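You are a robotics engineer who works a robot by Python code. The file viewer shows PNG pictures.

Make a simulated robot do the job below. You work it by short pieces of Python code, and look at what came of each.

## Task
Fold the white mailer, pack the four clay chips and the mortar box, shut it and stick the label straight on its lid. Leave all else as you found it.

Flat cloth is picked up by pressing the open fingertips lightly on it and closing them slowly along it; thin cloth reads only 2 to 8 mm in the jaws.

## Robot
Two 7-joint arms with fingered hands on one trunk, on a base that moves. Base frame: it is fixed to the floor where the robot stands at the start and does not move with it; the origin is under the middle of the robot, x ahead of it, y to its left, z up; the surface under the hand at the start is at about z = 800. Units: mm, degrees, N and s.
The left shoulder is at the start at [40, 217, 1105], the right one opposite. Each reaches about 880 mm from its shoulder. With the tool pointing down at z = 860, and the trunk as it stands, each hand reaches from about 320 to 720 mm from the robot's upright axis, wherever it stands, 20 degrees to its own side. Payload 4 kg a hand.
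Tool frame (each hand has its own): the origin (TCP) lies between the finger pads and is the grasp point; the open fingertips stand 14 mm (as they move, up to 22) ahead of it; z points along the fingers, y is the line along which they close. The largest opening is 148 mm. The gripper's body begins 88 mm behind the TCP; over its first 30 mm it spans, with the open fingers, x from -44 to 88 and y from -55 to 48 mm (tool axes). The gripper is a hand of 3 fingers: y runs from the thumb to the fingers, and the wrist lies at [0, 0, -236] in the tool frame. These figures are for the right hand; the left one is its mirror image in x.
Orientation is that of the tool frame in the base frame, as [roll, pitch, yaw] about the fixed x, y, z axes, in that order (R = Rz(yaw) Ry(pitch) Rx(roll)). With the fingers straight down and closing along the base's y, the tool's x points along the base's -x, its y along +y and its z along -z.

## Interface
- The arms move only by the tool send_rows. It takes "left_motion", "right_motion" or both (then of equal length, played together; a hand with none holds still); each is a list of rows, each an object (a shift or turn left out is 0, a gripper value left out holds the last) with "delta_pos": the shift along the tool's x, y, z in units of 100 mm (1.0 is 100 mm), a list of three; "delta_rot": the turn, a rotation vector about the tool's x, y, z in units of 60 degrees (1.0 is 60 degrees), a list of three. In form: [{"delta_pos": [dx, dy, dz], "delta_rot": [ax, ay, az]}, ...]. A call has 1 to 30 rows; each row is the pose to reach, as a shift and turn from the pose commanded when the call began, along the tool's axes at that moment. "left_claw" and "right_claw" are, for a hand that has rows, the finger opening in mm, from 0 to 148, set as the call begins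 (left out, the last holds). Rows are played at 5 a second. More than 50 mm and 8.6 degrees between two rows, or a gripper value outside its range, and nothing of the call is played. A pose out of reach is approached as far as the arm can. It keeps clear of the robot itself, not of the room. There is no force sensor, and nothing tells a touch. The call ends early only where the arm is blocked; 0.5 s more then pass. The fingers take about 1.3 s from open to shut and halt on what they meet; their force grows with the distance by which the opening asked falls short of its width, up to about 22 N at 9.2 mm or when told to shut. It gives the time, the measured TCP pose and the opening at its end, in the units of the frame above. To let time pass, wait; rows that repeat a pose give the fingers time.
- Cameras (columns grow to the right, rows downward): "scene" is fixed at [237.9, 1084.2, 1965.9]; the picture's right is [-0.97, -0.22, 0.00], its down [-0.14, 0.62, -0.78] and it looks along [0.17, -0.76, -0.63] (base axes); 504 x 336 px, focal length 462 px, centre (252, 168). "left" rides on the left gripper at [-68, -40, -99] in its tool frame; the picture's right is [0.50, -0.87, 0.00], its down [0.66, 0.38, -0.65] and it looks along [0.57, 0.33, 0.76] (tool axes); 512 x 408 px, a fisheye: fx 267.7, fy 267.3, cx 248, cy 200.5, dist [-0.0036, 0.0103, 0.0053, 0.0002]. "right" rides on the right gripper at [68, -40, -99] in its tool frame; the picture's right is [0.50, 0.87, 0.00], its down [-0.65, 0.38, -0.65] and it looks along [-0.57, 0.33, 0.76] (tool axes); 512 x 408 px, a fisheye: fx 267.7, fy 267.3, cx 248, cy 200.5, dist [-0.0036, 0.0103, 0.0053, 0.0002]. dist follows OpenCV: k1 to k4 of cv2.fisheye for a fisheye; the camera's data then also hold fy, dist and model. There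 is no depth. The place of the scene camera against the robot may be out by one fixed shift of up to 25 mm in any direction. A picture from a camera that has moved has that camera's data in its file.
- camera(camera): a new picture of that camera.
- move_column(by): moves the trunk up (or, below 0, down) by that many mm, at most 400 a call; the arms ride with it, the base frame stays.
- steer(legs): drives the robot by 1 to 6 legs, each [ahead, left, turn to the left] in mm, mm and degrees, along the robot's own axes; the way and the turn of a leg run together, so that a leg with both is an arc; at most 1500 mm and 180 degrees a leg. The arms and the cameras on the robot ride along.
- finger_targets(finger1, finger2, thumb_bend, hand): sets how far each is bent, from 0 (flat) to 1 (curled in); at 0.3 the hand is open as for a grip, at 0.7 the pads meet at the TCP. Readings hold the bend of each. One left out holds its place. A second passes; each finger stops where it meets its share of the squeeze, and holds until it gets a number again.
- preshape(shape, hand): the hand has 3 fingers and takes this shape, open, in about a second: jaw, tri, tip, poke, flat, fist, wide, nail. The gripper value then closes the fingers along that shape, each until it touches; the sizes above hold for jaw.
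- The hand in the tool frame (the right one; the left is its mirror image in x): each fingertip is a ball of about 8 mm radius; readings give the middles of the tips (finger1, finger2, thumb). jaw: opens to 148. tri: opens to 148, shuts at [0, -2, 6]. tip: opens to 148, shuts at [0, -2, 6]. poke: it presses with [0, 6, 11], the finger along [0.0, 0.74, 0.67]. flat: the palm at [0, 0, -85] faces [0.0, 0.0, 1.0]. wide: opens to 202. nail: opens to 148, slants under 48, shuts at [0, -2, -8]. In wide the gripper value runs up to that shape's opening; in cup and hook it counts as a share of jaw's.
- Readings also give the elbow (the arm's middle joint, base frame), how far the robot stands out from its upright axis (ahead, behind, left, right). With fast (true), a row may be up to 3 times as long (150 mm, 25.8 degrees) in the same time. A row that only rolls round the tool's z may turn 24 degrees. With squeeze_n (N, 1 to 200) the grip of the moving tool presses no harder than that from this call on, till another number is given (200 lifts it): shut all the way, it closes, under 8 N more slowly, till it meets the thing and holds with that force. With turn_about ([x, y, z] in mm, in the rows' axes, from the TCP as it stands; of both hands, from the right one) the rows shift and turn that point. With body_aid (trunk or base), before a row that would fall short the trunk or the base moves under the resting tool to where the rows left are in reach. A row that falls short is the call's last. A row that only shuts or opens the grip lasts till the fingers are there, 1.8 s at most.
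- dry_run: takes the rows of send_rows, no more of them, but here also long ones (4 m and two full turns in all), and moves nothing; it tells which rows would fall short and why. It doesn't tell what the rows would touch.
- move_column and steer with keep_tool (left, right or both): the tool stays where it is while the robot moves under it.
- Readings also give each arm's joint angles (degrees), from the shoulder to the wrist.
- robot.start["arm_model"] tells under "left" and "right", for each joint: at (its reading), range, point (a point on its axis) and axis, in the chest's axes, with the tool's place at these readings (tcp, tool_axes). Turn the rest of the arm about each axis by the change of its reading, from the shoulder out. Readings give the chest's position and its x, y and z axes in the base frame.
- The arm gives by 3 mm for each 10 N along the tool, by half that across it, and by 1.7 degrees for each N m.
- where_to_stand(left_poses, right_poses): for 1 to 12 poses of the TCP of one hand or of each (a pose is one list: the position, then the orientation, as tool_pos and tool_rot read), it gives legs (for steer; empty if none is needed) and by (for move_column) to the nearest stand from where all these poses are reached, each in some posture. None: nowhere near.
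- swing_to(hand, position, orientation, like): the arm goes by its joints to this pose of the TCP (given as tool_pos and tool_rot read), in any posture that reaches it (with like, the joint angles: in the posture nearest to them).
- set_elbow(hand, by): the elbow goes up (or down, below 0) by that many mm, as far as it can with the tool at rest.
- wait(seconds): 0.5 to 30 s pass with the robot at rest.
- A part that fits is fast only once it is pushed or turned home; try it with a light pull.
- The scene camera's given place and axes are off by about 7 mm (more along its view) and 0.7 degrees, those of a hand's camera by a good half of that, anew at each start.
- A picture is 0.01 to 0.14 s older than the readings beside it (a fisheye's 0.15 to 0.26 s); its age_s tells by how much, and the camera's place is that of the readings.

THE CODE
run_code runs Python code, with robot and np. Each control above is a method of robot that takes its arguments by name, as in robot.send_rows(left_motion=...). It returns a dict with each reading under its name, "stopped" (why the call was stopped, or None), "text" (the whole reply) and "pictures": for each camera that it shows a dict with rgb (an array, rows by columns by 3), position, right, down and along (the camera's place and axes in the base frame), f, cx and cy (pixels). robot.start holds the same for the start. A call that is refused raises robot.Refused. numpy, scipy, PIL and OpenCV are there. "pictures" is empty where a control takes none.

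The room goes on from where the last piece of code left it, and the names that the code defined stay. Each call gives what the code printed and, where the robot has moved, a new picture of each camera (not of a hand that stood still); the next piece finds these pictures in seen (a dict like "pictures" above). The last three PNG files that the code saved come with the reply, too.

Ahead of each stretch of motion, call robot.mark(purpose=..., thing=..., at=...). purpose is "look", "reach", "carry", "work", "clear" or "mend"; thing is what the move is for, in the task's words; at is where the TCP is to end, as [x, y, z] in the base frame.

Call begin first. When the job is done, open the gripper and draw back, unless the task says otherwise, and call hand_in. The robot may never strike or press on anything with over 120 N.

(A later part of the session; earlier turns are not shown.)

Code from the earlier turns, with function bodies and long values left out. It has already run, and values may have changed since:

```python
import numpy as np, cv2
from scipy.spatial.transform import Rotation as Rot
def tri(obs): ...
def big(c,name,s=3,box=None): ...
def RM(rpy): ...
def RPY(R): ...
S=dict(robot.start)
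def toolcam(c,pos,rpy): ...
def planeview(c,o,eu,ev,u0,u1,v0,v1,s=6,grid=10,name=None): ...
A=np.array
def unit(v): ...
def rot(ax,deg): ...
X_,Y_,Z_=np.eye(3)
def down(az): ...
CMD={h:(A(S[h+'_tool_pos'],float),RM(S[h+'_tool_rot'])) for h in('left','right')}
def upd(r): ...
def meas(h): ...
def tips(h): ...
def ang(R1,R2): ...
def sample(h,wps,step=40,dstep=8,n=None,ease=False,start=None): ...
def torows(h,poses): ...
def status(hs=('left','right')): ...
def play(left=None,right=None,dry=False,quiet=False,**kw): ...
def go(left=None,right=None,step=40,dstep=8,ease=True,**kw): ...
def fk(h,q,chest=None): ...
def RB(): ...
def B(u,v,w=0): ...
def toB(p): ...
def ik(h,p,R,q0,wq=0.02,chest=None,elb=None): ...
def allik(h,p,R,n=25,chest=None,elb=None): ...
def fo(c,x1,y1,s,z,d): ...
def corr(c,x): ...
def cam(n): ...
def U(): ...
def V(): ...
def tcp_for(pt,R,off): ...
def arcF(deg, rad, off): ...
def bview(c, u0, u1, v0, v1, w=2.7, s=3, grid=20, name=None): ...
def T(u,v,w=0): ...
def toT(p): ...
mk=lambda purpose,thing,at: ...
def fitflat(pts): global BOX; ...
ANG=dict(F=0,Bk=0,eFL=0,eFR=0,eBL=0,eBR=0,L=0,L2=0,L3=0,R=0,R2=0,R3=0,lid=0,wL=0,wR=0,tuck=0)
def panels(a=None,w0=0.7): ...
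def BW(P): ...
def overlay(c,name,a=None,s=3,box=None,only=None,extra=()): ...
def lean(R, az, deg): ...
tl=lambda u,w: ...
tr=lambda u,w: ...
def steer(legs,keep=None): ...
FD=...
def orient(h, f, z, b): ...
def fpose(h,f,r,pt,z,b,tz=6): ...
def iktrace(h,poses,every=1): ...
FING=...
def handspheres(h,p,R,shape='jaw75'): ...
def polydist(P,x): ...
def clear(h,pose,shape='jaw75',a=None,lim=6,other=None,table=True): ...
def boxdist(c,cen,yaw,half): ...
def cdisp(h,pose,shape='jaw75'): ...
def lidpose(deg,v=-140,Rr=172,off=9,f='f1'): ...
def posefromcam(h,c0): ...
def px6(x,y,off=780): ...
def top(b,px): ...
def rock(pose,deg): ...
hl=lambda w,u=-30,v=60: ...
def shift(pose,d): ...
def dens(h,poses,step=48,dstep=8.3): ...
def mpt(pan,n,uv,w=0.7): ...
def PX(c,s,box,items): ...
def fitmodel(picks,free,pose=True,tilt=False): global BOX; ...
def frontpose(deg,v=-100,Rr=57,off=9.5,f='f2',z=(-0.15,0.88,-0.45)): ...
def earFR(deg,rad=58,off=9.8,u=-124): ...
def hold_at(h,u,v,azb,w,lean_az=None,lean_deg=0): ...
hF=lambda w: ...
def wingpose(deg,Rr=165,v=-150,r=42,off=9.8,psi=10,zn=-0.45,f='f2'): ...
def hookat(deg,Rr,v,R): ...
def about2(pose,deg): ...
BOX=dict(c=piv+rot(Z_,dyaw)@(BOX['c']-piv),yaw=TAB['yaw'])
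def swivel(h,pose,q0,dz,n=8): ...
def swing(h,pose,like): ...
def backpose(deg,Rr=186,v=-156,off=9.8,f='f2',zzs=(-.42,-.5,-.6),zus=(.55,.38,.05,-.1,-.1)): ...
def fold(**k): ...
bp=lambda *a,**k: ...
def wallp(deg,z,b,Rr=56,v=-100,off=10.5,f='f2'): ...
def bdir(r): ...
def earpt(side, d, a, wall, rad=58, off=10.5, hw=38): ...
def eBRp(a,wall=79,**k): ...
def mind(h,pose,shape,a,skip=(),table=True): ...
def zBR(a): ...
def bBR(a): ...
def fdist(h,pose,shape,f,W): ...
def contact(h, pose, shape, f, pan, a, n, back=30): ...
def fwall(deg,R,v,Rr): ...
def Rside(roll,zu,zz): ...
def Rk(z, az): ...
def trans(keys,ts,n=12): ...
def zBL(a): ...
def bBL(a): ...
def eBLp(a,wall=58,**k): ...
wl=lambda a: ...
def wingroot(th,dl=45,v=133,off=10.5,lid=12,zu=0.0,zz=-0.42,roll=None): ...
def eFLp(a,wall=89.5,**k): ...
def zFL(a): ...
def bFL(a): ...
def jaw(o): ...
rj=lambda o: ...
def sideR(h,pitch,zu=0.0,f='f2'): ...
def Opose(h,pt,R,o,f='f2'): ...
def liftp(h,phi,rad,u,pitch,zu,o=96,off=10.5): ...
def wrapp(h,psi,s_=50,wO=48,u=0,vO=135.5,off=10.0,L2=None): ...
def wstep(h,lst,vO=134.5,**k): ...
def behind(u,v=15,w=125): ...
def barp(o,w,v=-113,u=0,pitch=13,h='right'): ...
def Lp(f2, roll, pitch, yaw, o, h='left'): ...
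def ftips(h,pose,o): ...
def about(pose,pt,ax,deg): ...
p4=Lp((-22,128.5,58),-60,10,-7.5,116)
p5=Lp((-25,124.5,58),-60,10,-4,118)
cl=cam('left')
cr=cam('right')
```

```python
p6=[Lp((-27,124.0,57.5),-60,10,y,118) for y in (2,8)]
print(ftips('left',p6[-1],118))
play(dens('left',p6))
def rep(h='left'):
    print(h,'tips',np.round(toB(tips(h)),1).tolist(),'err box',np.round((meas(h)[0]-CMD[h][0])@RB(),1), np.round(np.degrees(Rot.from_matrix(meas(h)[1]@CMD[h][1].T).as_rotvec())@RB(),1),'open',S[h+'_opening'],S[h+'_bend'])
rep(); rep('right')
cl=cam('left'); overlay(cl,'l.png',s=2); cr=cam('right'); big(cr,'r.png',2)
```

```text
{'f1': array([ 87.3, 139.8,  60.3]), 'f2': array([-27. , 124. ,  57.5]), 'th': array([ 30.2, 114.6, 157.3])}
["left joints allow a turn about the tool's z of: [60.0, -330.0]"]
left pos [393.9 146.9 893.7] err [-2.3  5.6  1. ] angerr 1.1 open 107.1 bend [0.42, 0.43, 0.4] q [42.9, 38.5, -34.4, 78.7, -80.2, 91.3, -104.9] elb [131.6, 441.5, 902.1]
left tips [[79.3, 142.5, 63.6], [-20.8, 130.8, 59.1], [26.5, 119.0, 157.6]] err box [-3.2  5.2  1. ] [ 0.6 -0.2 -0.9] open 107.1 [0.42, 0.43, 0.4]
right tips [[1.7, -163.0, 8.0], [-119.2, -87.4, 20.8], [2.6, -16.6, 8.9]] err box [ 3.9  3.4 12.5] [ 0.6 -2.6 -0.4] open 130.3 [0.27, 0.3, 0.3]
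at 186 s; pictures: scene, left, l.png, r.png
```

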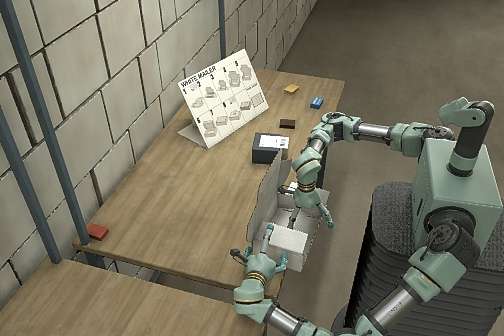

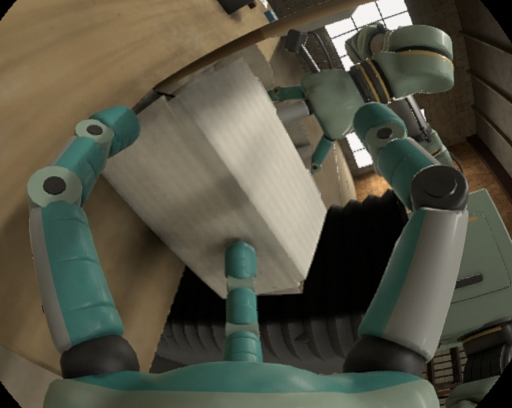

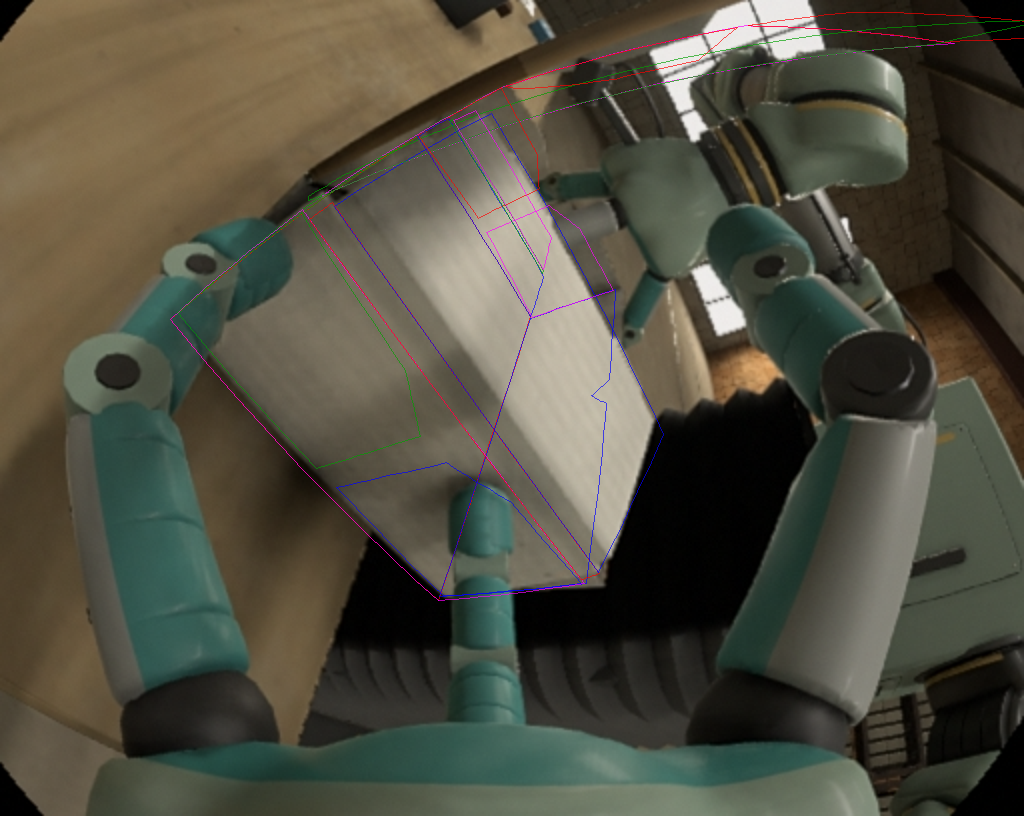

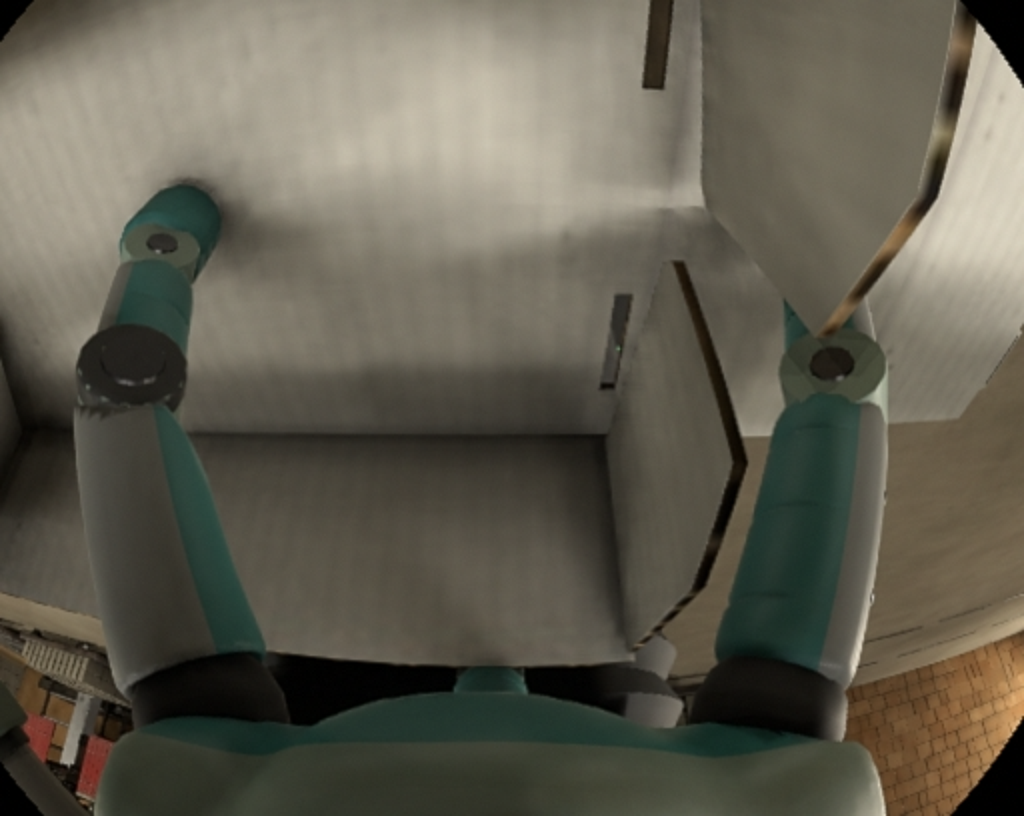

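```python
FING['f1c']=FING[jaw(55)]
def Lp2(f2,roll,pitch,yaw,r2,h='left'):
    R=sideR(h,pitch,np.sin(np.radians(yaw)))@rot(Z_,roll)
    return (B(*f2)-R@(unit(FD[h]['f2'])*r2+Z_*6),R)
f2t=A(S['left_fingertips'])[1]; r2=np.hypot(*f2t[:2]); print(f2t,r2, toB(CMD['left'][0]+CMD['left'][1]@f2t))
pB=[Lp2((-19+1*(1-t),124.5-0.5*(1-t),58-3*(1-t)),-60*t,28-18*min(1,1.5*t),8*min(1,1.7*t),r2) for t in np.linspace(1,0,9)[1:]]
sh={'f1':jaw(55),'f2':jaw(100),'th':jaw(107)}
for p in pB:
    q=shift(p,RB()@A([-2,6,0])); print(np.round(toB(q[0]+q[1]@(unit(FD['left']['f1'])*35+Z_*6)),0),' '.join(x for x in clear('left',q,sh,lim=8).split() if not x.startswith('f2')))
play(dens('left',pB),dry=True)
```

```text
[48.4 32.5  6.7] 58.29931388961623 [-17.7 124.5  58.4]
[ 57. 137.  81.] f1tip/L2:5 f1tip/L3:5 f1tip/L:6
[ 54. 135.  91.] f1tip/L3:7 f1tip/L2:7
[ 49. 132. 100.] 
[ 43. 125. 107.] f11/wL:8
[ 36. 117. 113.] 
[ 29. 109. 118.] 
[ 20. 101. 121.] 
[ 10.  94. 122.] 
every row is in reach
left fingertips at the last pose, as now bent (base frame): [[396.0, 91.0, 936.0], [350.0, 141.0, 855.0], [284.0, 109.0, 936.0]]
at 186 s; pictures: scene
```

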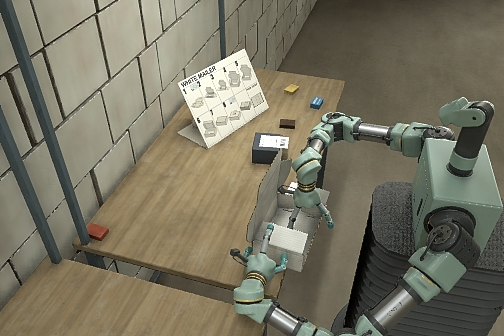

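```python
mk('work','white mailer: roll the left side wall over the ears',pB[-1][0])
upd(robot.finger_targets(finger1=0.54,hand='left')); rep()
f2t=A(S['left_fingertips'])[1]; print(f2t)
if abs(np.hypot(*f2t[:2])-r2)<4:
    play(dens('left',pB)); rep(); rep('right')
cl=cam('left'); overlay(cl,'l.png',s=2); cr=cam('right'); big(cr,'r.png',2)
```

```text
left tips [[61.2, 138.9, 74.7], [-22.9, 129.7, 58.9], [26.8, 119.2, 157.5]] err box [-2.8  5.3  0.9] [ 0.6 -0.4 -0.7] open 76.7 [0.54, 0.42, 0.4]
[51.1 32.2  7.3]
["left joints allow a turn about the tool's z of: [20.0, -320.0]"]
left pos [344.1 122.2 911.4] err [-0.5  2.8  2.1] angerr 1.2 open 76.7 bend [0.54, 0.42, 0.4] q [50.2, 42.3, -40.3, 96.1, -93.5, 93.9, -146.9] elb [144.5, 458.5, 941.9]
left tips [[14.7, 89.9, 126.0], [-20.2, 127.4, 56.1], [-76.1, 82.7, 137.0]] err box [-0.9  2.7  2.1] [ 0.9 -0.4  0.5] open 76.7 [0.54, 0.42, 0.4]
right tips [[2.0, -163.0, 8.1], [-119.2, -87.8, 20.9], [2.4, -16.6, 8.7]] err box [ 3.9  3.3 12.5] [ 0.5 -2.6 -0.2] open 130.1 [0.27, 0.3, 0.3]
at 191 s; pictures: scene, left, l.png, r.png
```

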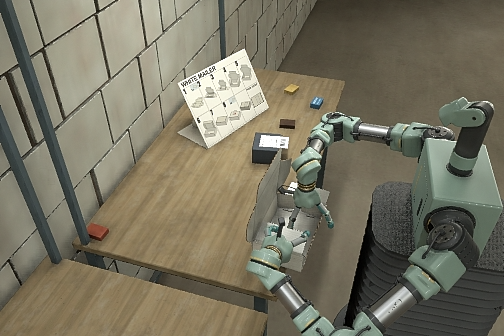

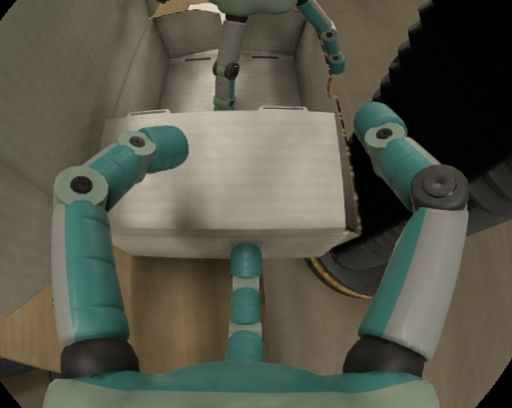

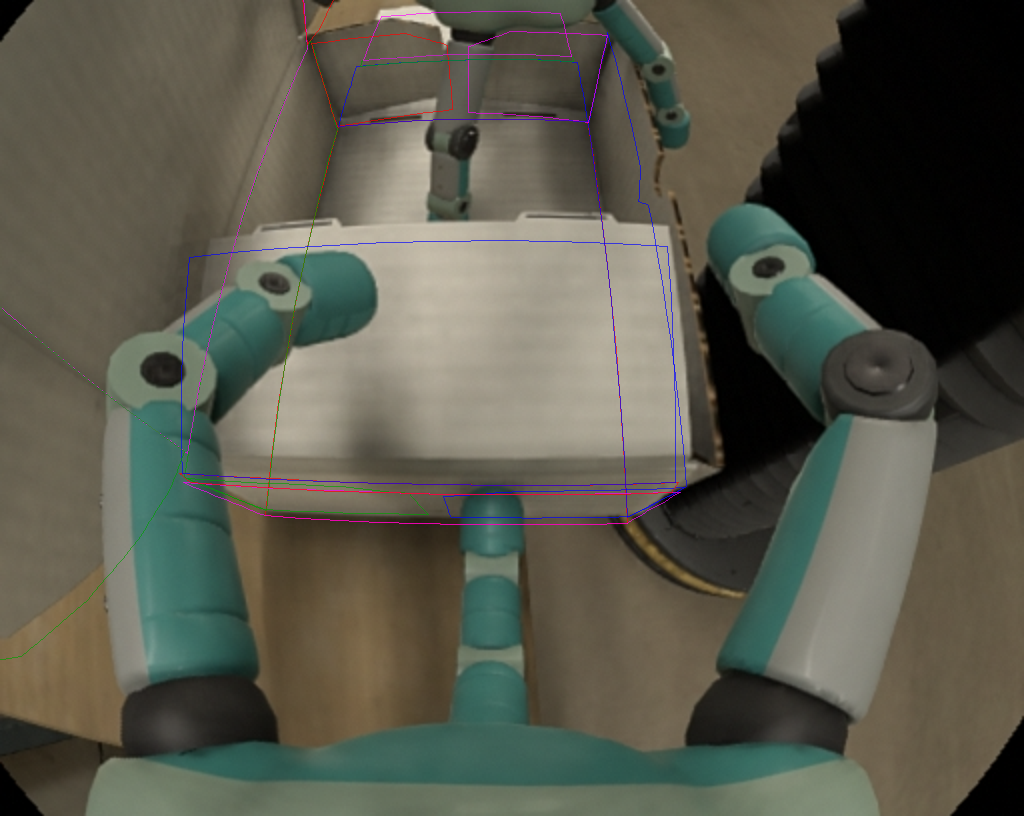

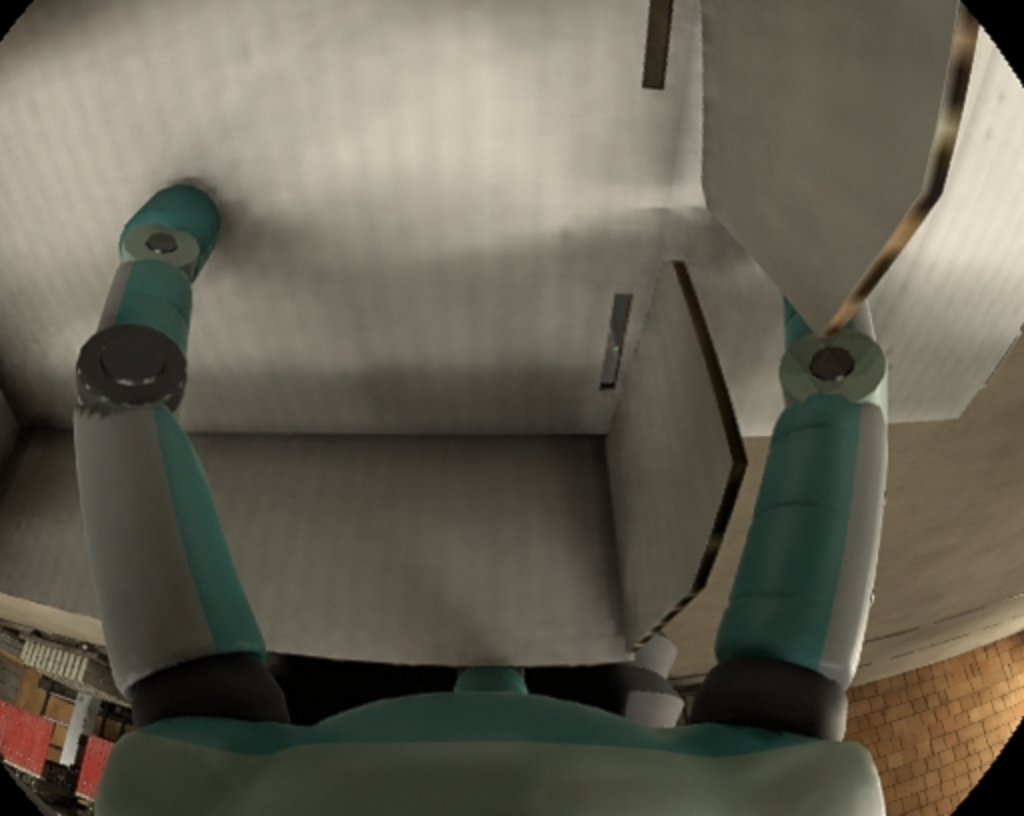

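```python
O=(80,40,380,280); big(cl,'l.png',5,box=O)
cs=cam('scene'); overlay(cs,'s.png',s=8,box=(235,140,345,290))
```

```text
at 191 s; pictures: l.png, s.png
```

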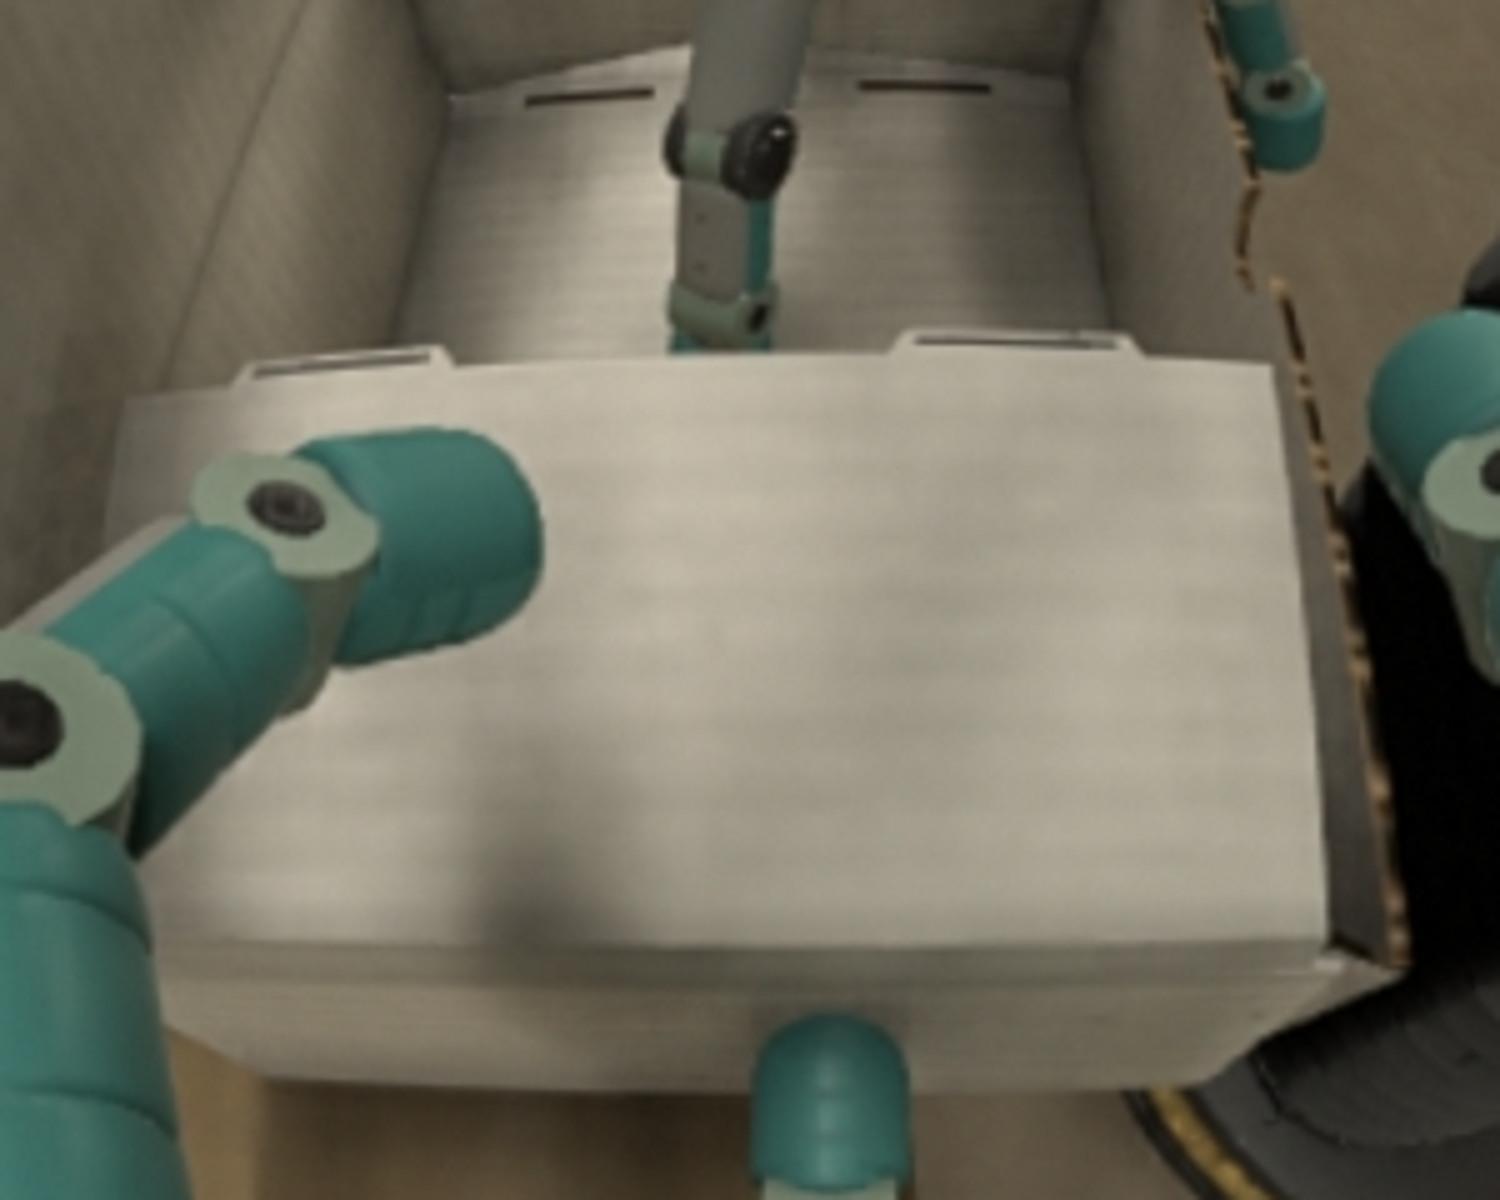

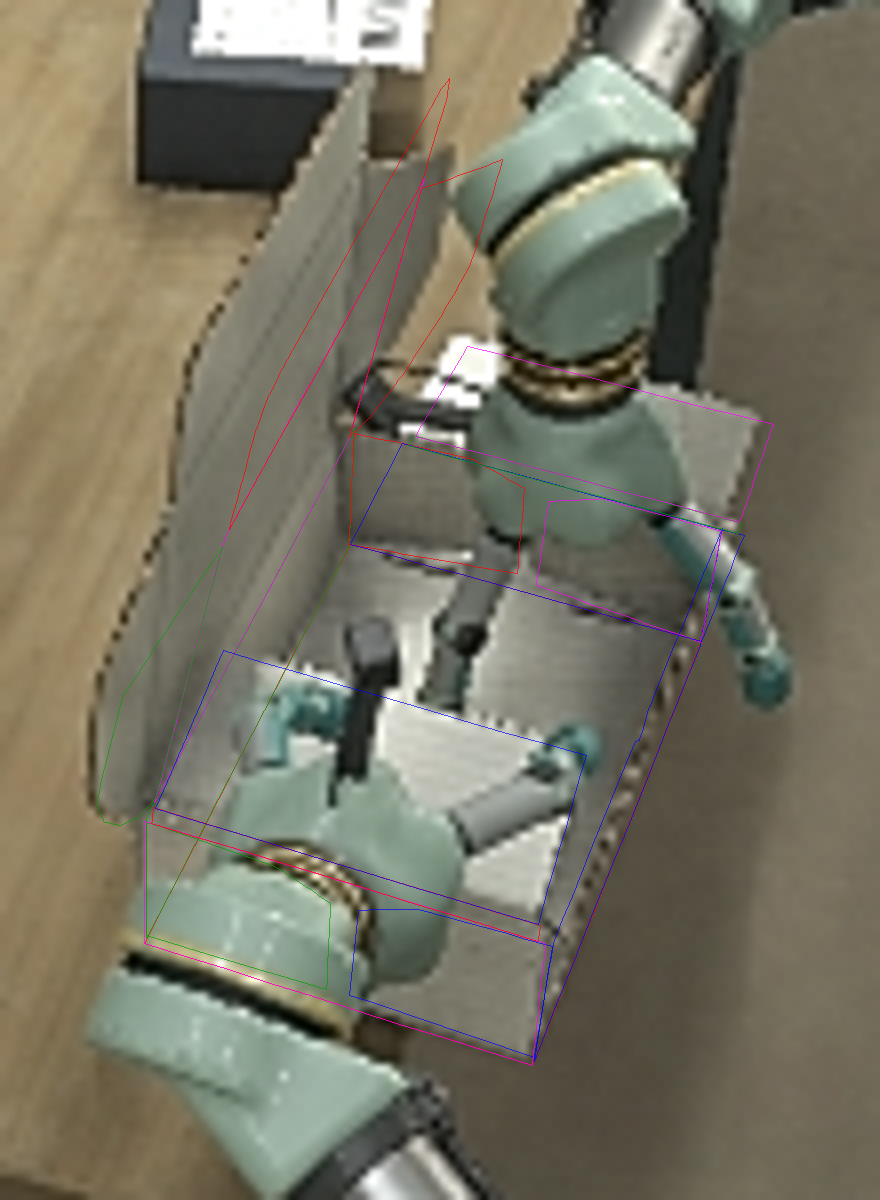

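```python
ANG.update(lid=0,wL=0,wR=18)
pk=PX(cl,5,O,[('base',(82,125),(265,1078)),('base',(-82,125),(1200,1088)),('L',(-82,197.5),(1340,968)),('L3',(-78,205),(1326,940)),('L3',(-75.3,275.5),(1274,366)),('L3',(75.3,275.5),(124,400)),
 ('F',(-154,122.5),(1400,965)),('base',(82,-122.5),(450,97)),('base',(-82,-122.5),(1070,80)),('F',(-144,0),(1243,268)),('F',(-154,10.7),(1278,283))])
pk+=PX(cl,2,(0,0),[('Bk',(154.5,-122.5),(307,37)),('F',(-154,-122.5),(612,33))])
b_old=dict(BOX); fitmodel(pk,['L','L2','L3','F','Bk'])
overlay(cl,'l.png',s=2); overlay(cr,'r.png',s=2); rep(); rep('right')
```

```text
c [341.7  11.5] T [-253.7   16.1] yaw -8.3 tilt None {'L': 91.7, 'L2': 22.0, 'L3': 46.0, 'F': 82.4, 'Bk': 87.0}
res [5.7 3.6 0.8 1.7 1.6 1.7 0.4 3.6 3.1 2.5 1.5 0.8 4.2]
left tips [[19.7, 94.5, 126.0], [-14.4, 132.7, 56.1], [-71.3, 89.1, 137.0]] err box [-0.9  2.7  2.1] [ 0.9 -0.4  0.5] open 76.7 [0.54, 0.42, 0.4]
right tips [[2.0, -158.2, 8.1], [-117.7, -80.5, 20.9], [5.3, -11.8, 8.7]] err box [ 4.   3.3 12.5] [ 0.5 -2.6 -0.2] open 130.1 [0.27, 0.3, 0.3]
at 191 s; pictures: l.png, r.png
```

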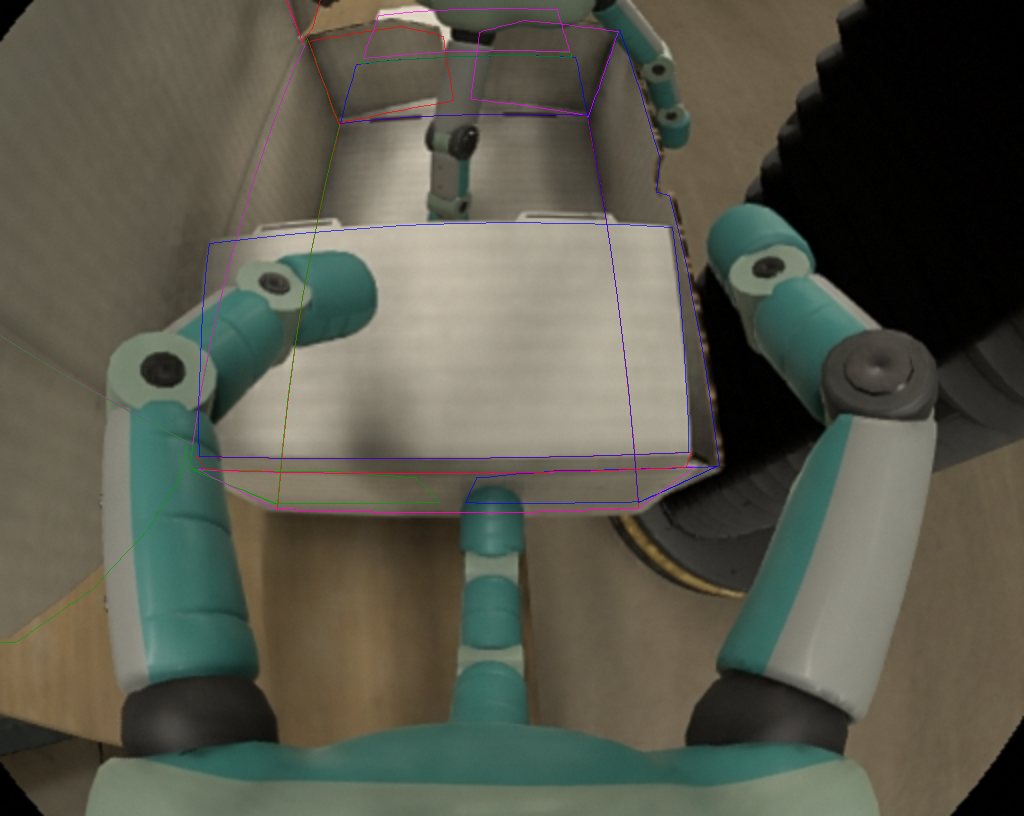

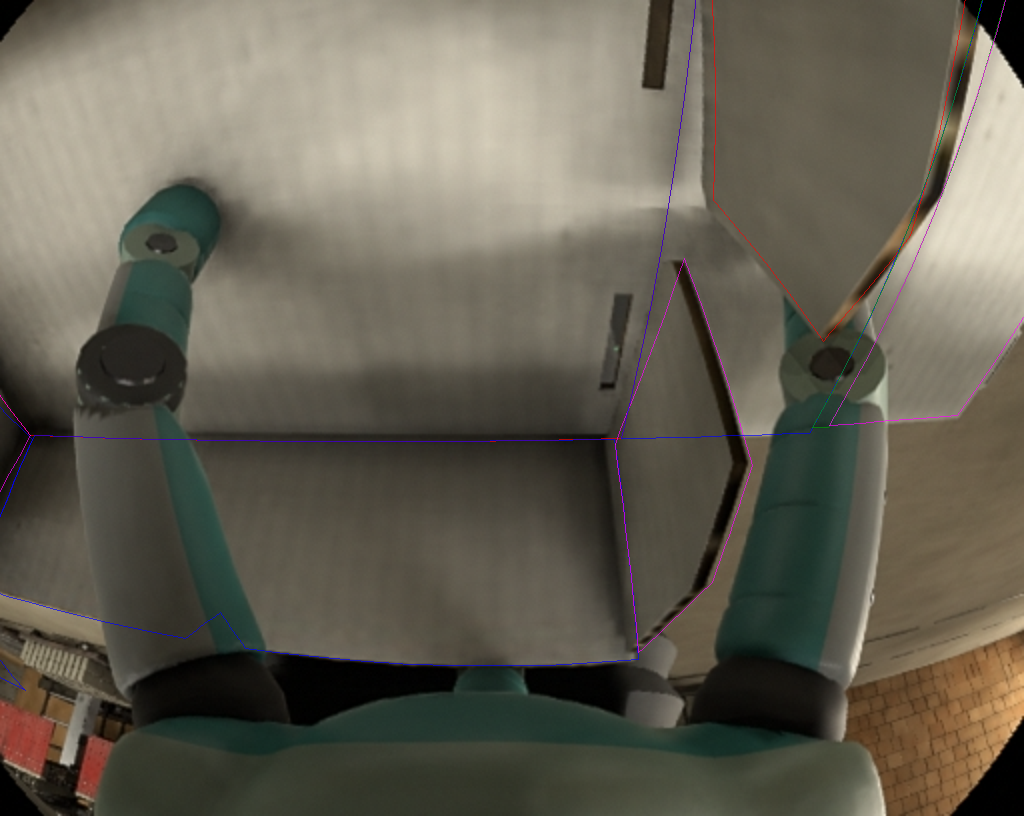

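```python
Vax=RB()@Y_; Uax=RB()@X_
c0=CMD['right']; thc=c0[0]+c0[1]@A([0,-82,6.]); f1c=c0[0]+c0[1]@A([71,41,6.]); print(toB(thc),toB(f1c))
a1=about(c0,thc,Uax,-5); print('f1 after roll',toB(a1[0]+a1[1]@A([71,41,6.])))
a2=about(a1,thc,Z_,5.5); a3=about(c0,thc,Z_,5.5); print(toB(a3[0]+a3[1]@A([71,41,6.])))
mk('work','white mailer: push the front wall upright',a3[0])
play(right=[a1,about(a1,thc,Z_,2.75),a2,a2,a3]); rep(); rep('right')
cl=cam('left'); big(cl,'l.png',5,box=O); cr=cam('right'); overlay(cr,'r.png',a=dict(F=88),s=2)
```

```text
[  0.8 -15.6  -5.9] [  -2.  -157.6   -5.9]
f1 after roll [  -2.  -157.     6.4]
[  11.6 -157.2   -5.9]
["right joints allow a turn about the tool's z of: [210.0, -170.0]"]
right pos [296.7 -68.3 818.5] err [ 0.9  3.8 12.6] angerr 2.1 open 129.5 bend [0.28, 0.32, 0.3] q [78.8, 26.6, -84.4, 107.9, -130.9, 114.7, -11.8] elb [246.3, -341.3, 1040.1]
left tips [[19.9, 94.3, 125.7], [-14.3, 132.9, 55.0], [-71.1, 88.8, 136.7]] err box [-0.7  2.4  1.7] [ 0.7 -0.5  0.6] open 76.7 [0.54, 0.42, 0.4]
right tips [[12.6, -155.8, 9.2], [-111.0, -89.8, 22.0], [3.0, -11.2, 8.4]] err box [ 0.3  3.9 12.6] [ 0.4 -1.7 -1.1] open 129.5 [0.28, 0.32, 0.3]
at 192 s; pictures: scene, right, l.png, r.png
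```

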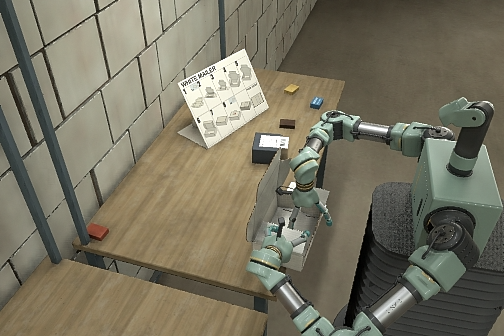

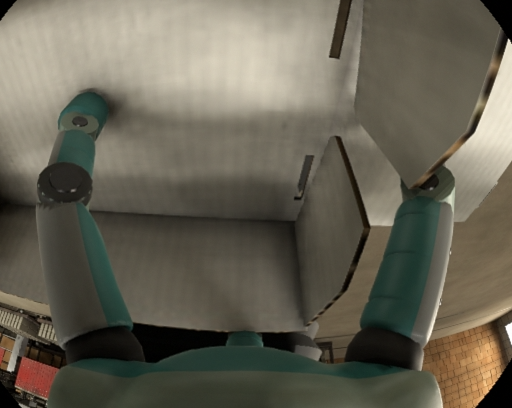

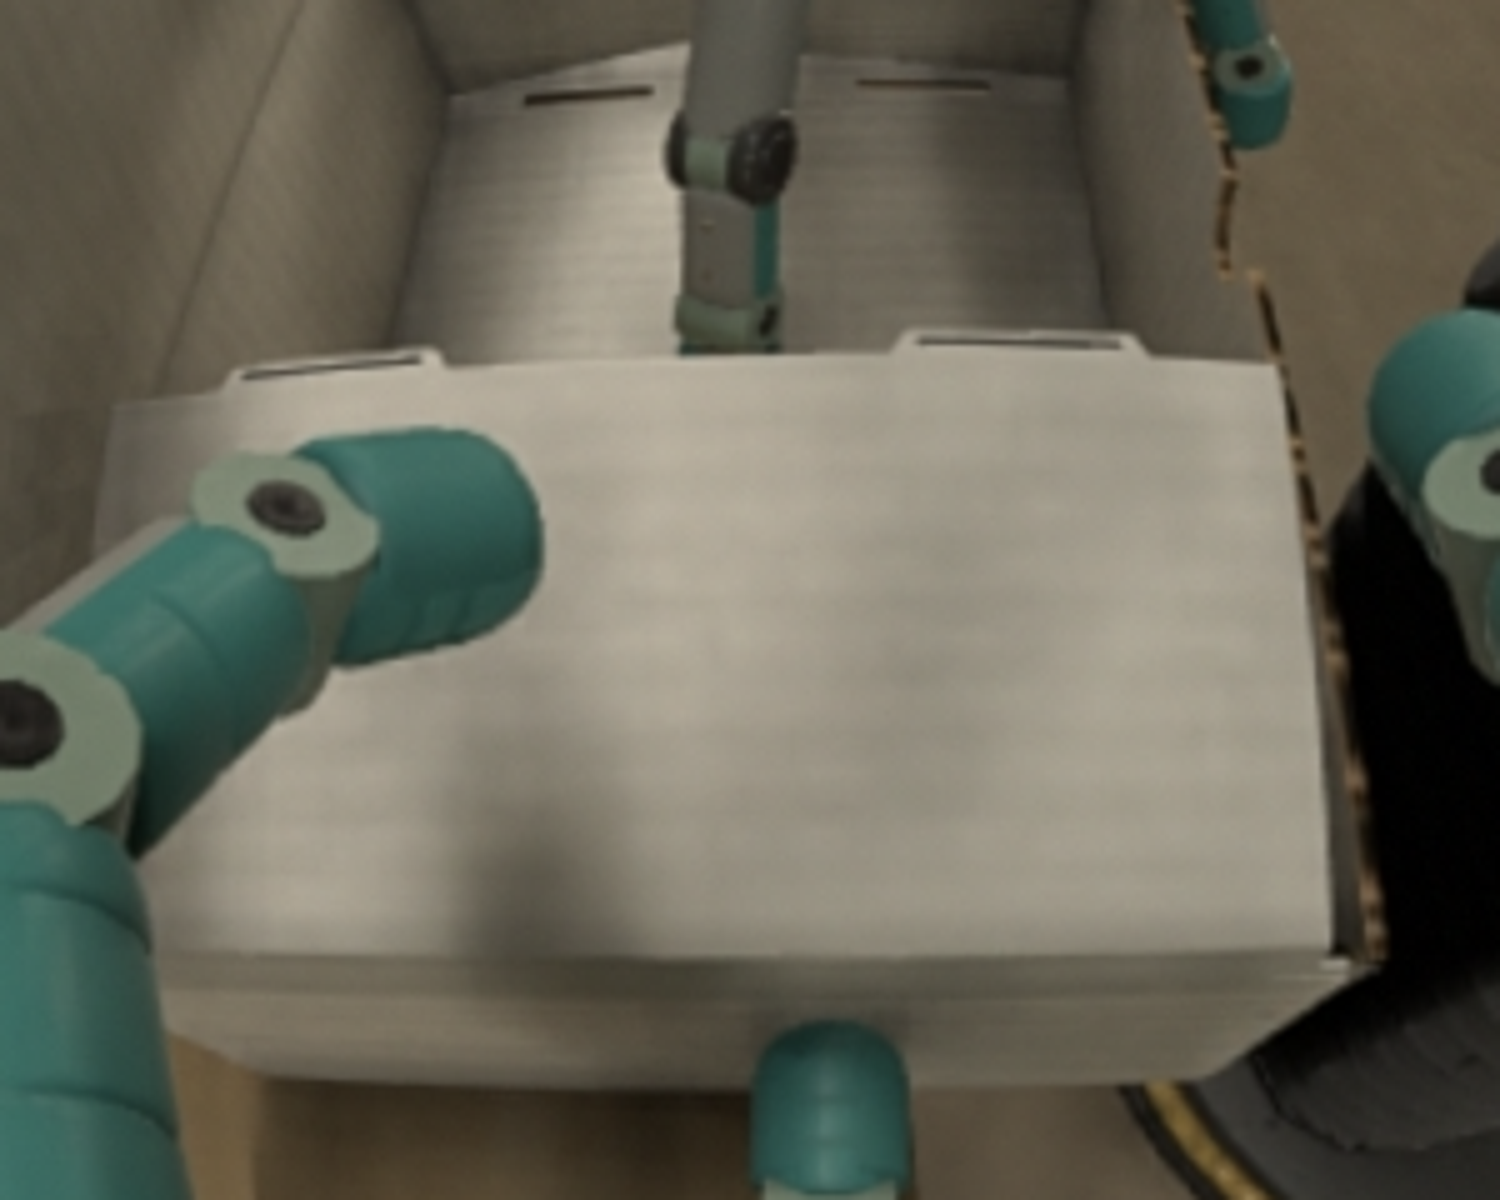

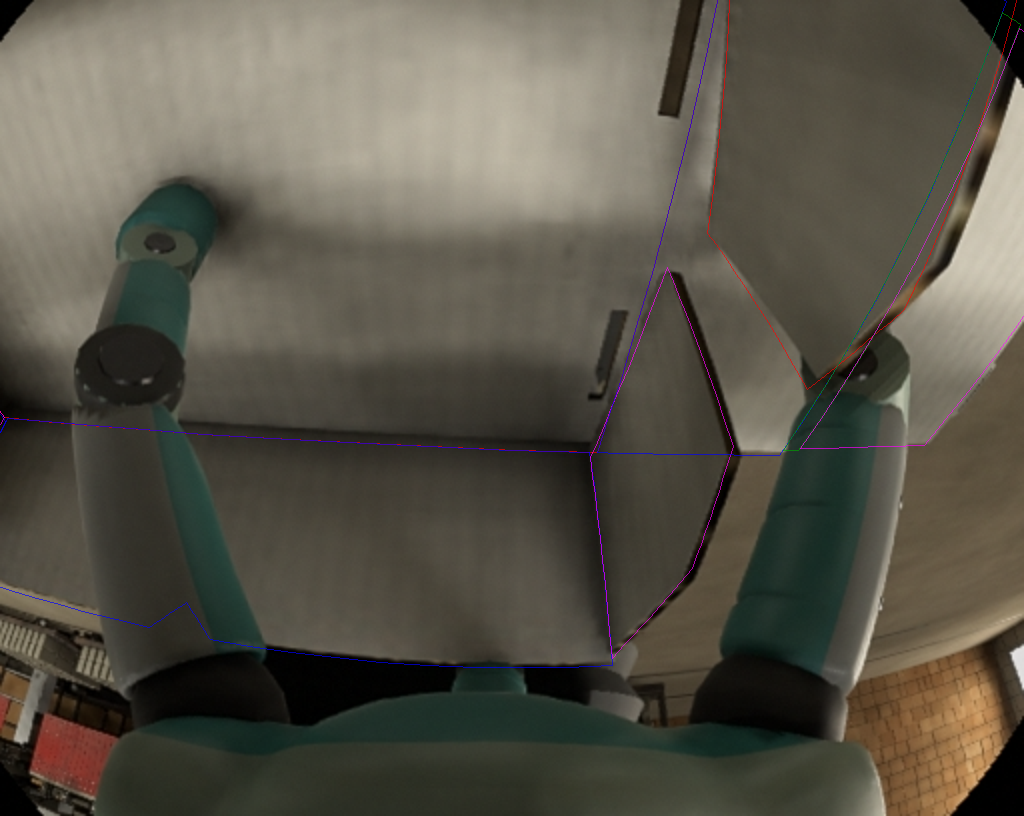

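```python
ANG.update(F=87,Bk=87,L=91)
WL=[(80,54),(100,53),(120,51),(140,47),(160,40),(180,32)]
ps=[]
for psi,wO in WL:
    p,o,pt=wrapp('left',psi,42,wO,-14,127.5); ps.append(p)
    c=clear('left',p,jaw(o),a={'L2':psi/2,'L3':psi/2},lim=5,other=handspheres('right',*meas('right'),'jaw148'))
    print(psi,'o %.0f pitch %.0f'%(o,pt),ftips('left',p,o)['f1'],' '.join(x for x in c.split() if 'tip' not in x))
iktrace('left',ps); play(dens('left',ps),dry=True)
```

```text
80 o 68 pitch 48 [22.1 80.9 95.7] f22/L:-1 f22/eFL:0
100 o 61 pitch 62 [19.4 76.5 80.3] f22/L:-2 f22/eFL:-0
120 o 53 pitch 75 [15.8 77.6 64.4] f22/L:-2 f22/eFL:-1 f12/L3:4 th2/L3:4
140 o 43 pitch 86 [11.3 83.8 49.8] f22/L:-3 f22/eFL:-1 f12/L3:4 th2/L3:4
160 o 28 pitch 93 [ 5.2 94.3 38.4] f22/L:-3 f22/eFL:-1 f12/L3:3 th2/L3:3
180 o 10 pitch 92 [ -2.7 108.   31.2] f22/L:-3 f22/eFL:-1 f12/L3:2 th2/L3:2 f22/L3:5
0 e0.0 [  59.6   40.3  -51.2  100.6 -109.7   98.6 -136.3] elb [169.7 447.3 972.9] wr [-13.9 257.6 262. ]
1 e0.0 [  67.3   37.4  -60.1  103.3 -120.   104.9 -130.3] elb [ 194.9  430.2 1001.4] wr [-14.  207.5 284.3]
2 e0.0 [  74.4   33.3  -69.7  104.3 -128.6  111.6 -126.4] elb [ 218.4  406.4 1029.4] wr [-14.  156.7 293.4]
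3 e0.0 [  79.7   29.1  -78.4  103.9 -134.8  117.1 -124.3] elb [ 236.   381.2 1052. ] wr [-14.  114.  290.1]
4 e0.0 [  82.    26.8  -83.6  103.2 -138.1  119.9 -123.6] elb [ 243.6  367.2 1061.9] wr [-14.   93.5 280.3]
5 e0.0 [  81.    28.2  -83.5  103.4 -138.2  118.7 -124.3] elb [ 239.1  375.9 1056.5] wr [-14.  104.6 273. ]
every row is in reach
left fingertips at the last pose, as now bent (base frame): [[374.0, 104.0, 832.0], [351.0, 187.0, 834.0], [283.0, 103.0, 831.0]]
at 192 s; pictures: scene
```

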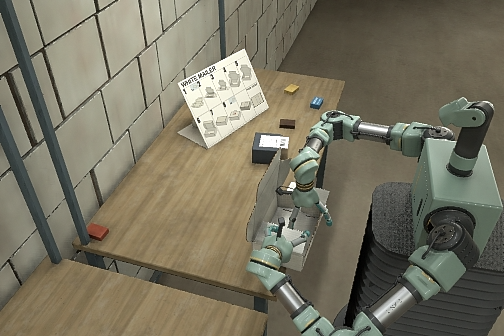

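```python
mk('work','white mailer: roll the left side wall over the ears',ps[-1][0])
def errb(h): return (meas(h)[0]-CMD[h][0])@RB()
pA=Opose('left',(-14,128,53),sideR('left',38),92)
play(dens('left',[pA]),left_claw=92,quiet=True); rep()
for psi,wO in [(88,52),(106,51),(122,50)]:
    r,o=wstep('left',[(psi,wO)],vO=127.5,s_=50,u=-14); print(psi,round(o)); rep()
    if r['stopped'] or np.linalg.norm(errb('left'))>7: break
rep('right')
ANG.update(L2=psi/2,L3=psi/2)
cl=cam('left'); overlay(cl,'l.png',s=2); cr=cam('right'); overlay(cr,'r.png',s=2)
```

```text
left tips [[21.6, 83.0, 114.5], [-15.9, 132.8, 52.7], [-58.5, 80.6, 116.6]] err box [-1.7  0.9  1.9] [ 0.4 -0.5  0.3] open 85.5 [0.51, 0.43, 0.47]
88 76
left tips [[23.8, 72.4, 90.1], [-14.3, 133.4, 49.0], [-52.6, 71.9, 89.9]] err box [-1.   1.3 -0. ] [-0.1 -0.4  0.5] open 77.3 [0.5, 0.46, 0.5]
106 68
left tips [[17.6, 69.5, 73.4], [-14.1, 134.1, 47.9], [-47.4, 71.1, 72.0]] err box [-1.1 -0.3 -0.6] [ 0.1 -0.5  0.1] open 66.1 [0.54, 0.48, 0.54]
122 60
left tips [[14.0, 71.3, 69.4], [-14.1, 134.8, 56.6], [-43.9, 72.6, 69.5]] err box [-0.4 -1.1  8.4] [-0.8 -0.6  0. ] open 62.7 [0.56, 0.49, 0.54]
right tips [[11.9, -155.2, 9.2], [-110.2, -91.0, 21.0], [3.4, -11.8, 9.2]] err box [-0.   2.9 13.1] [ 0.1 -1.8 -0.7] open 129.5 [0.29, 0.32, 0.29]
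at 197 s; pictures: scene, left, l.png, r.png
```

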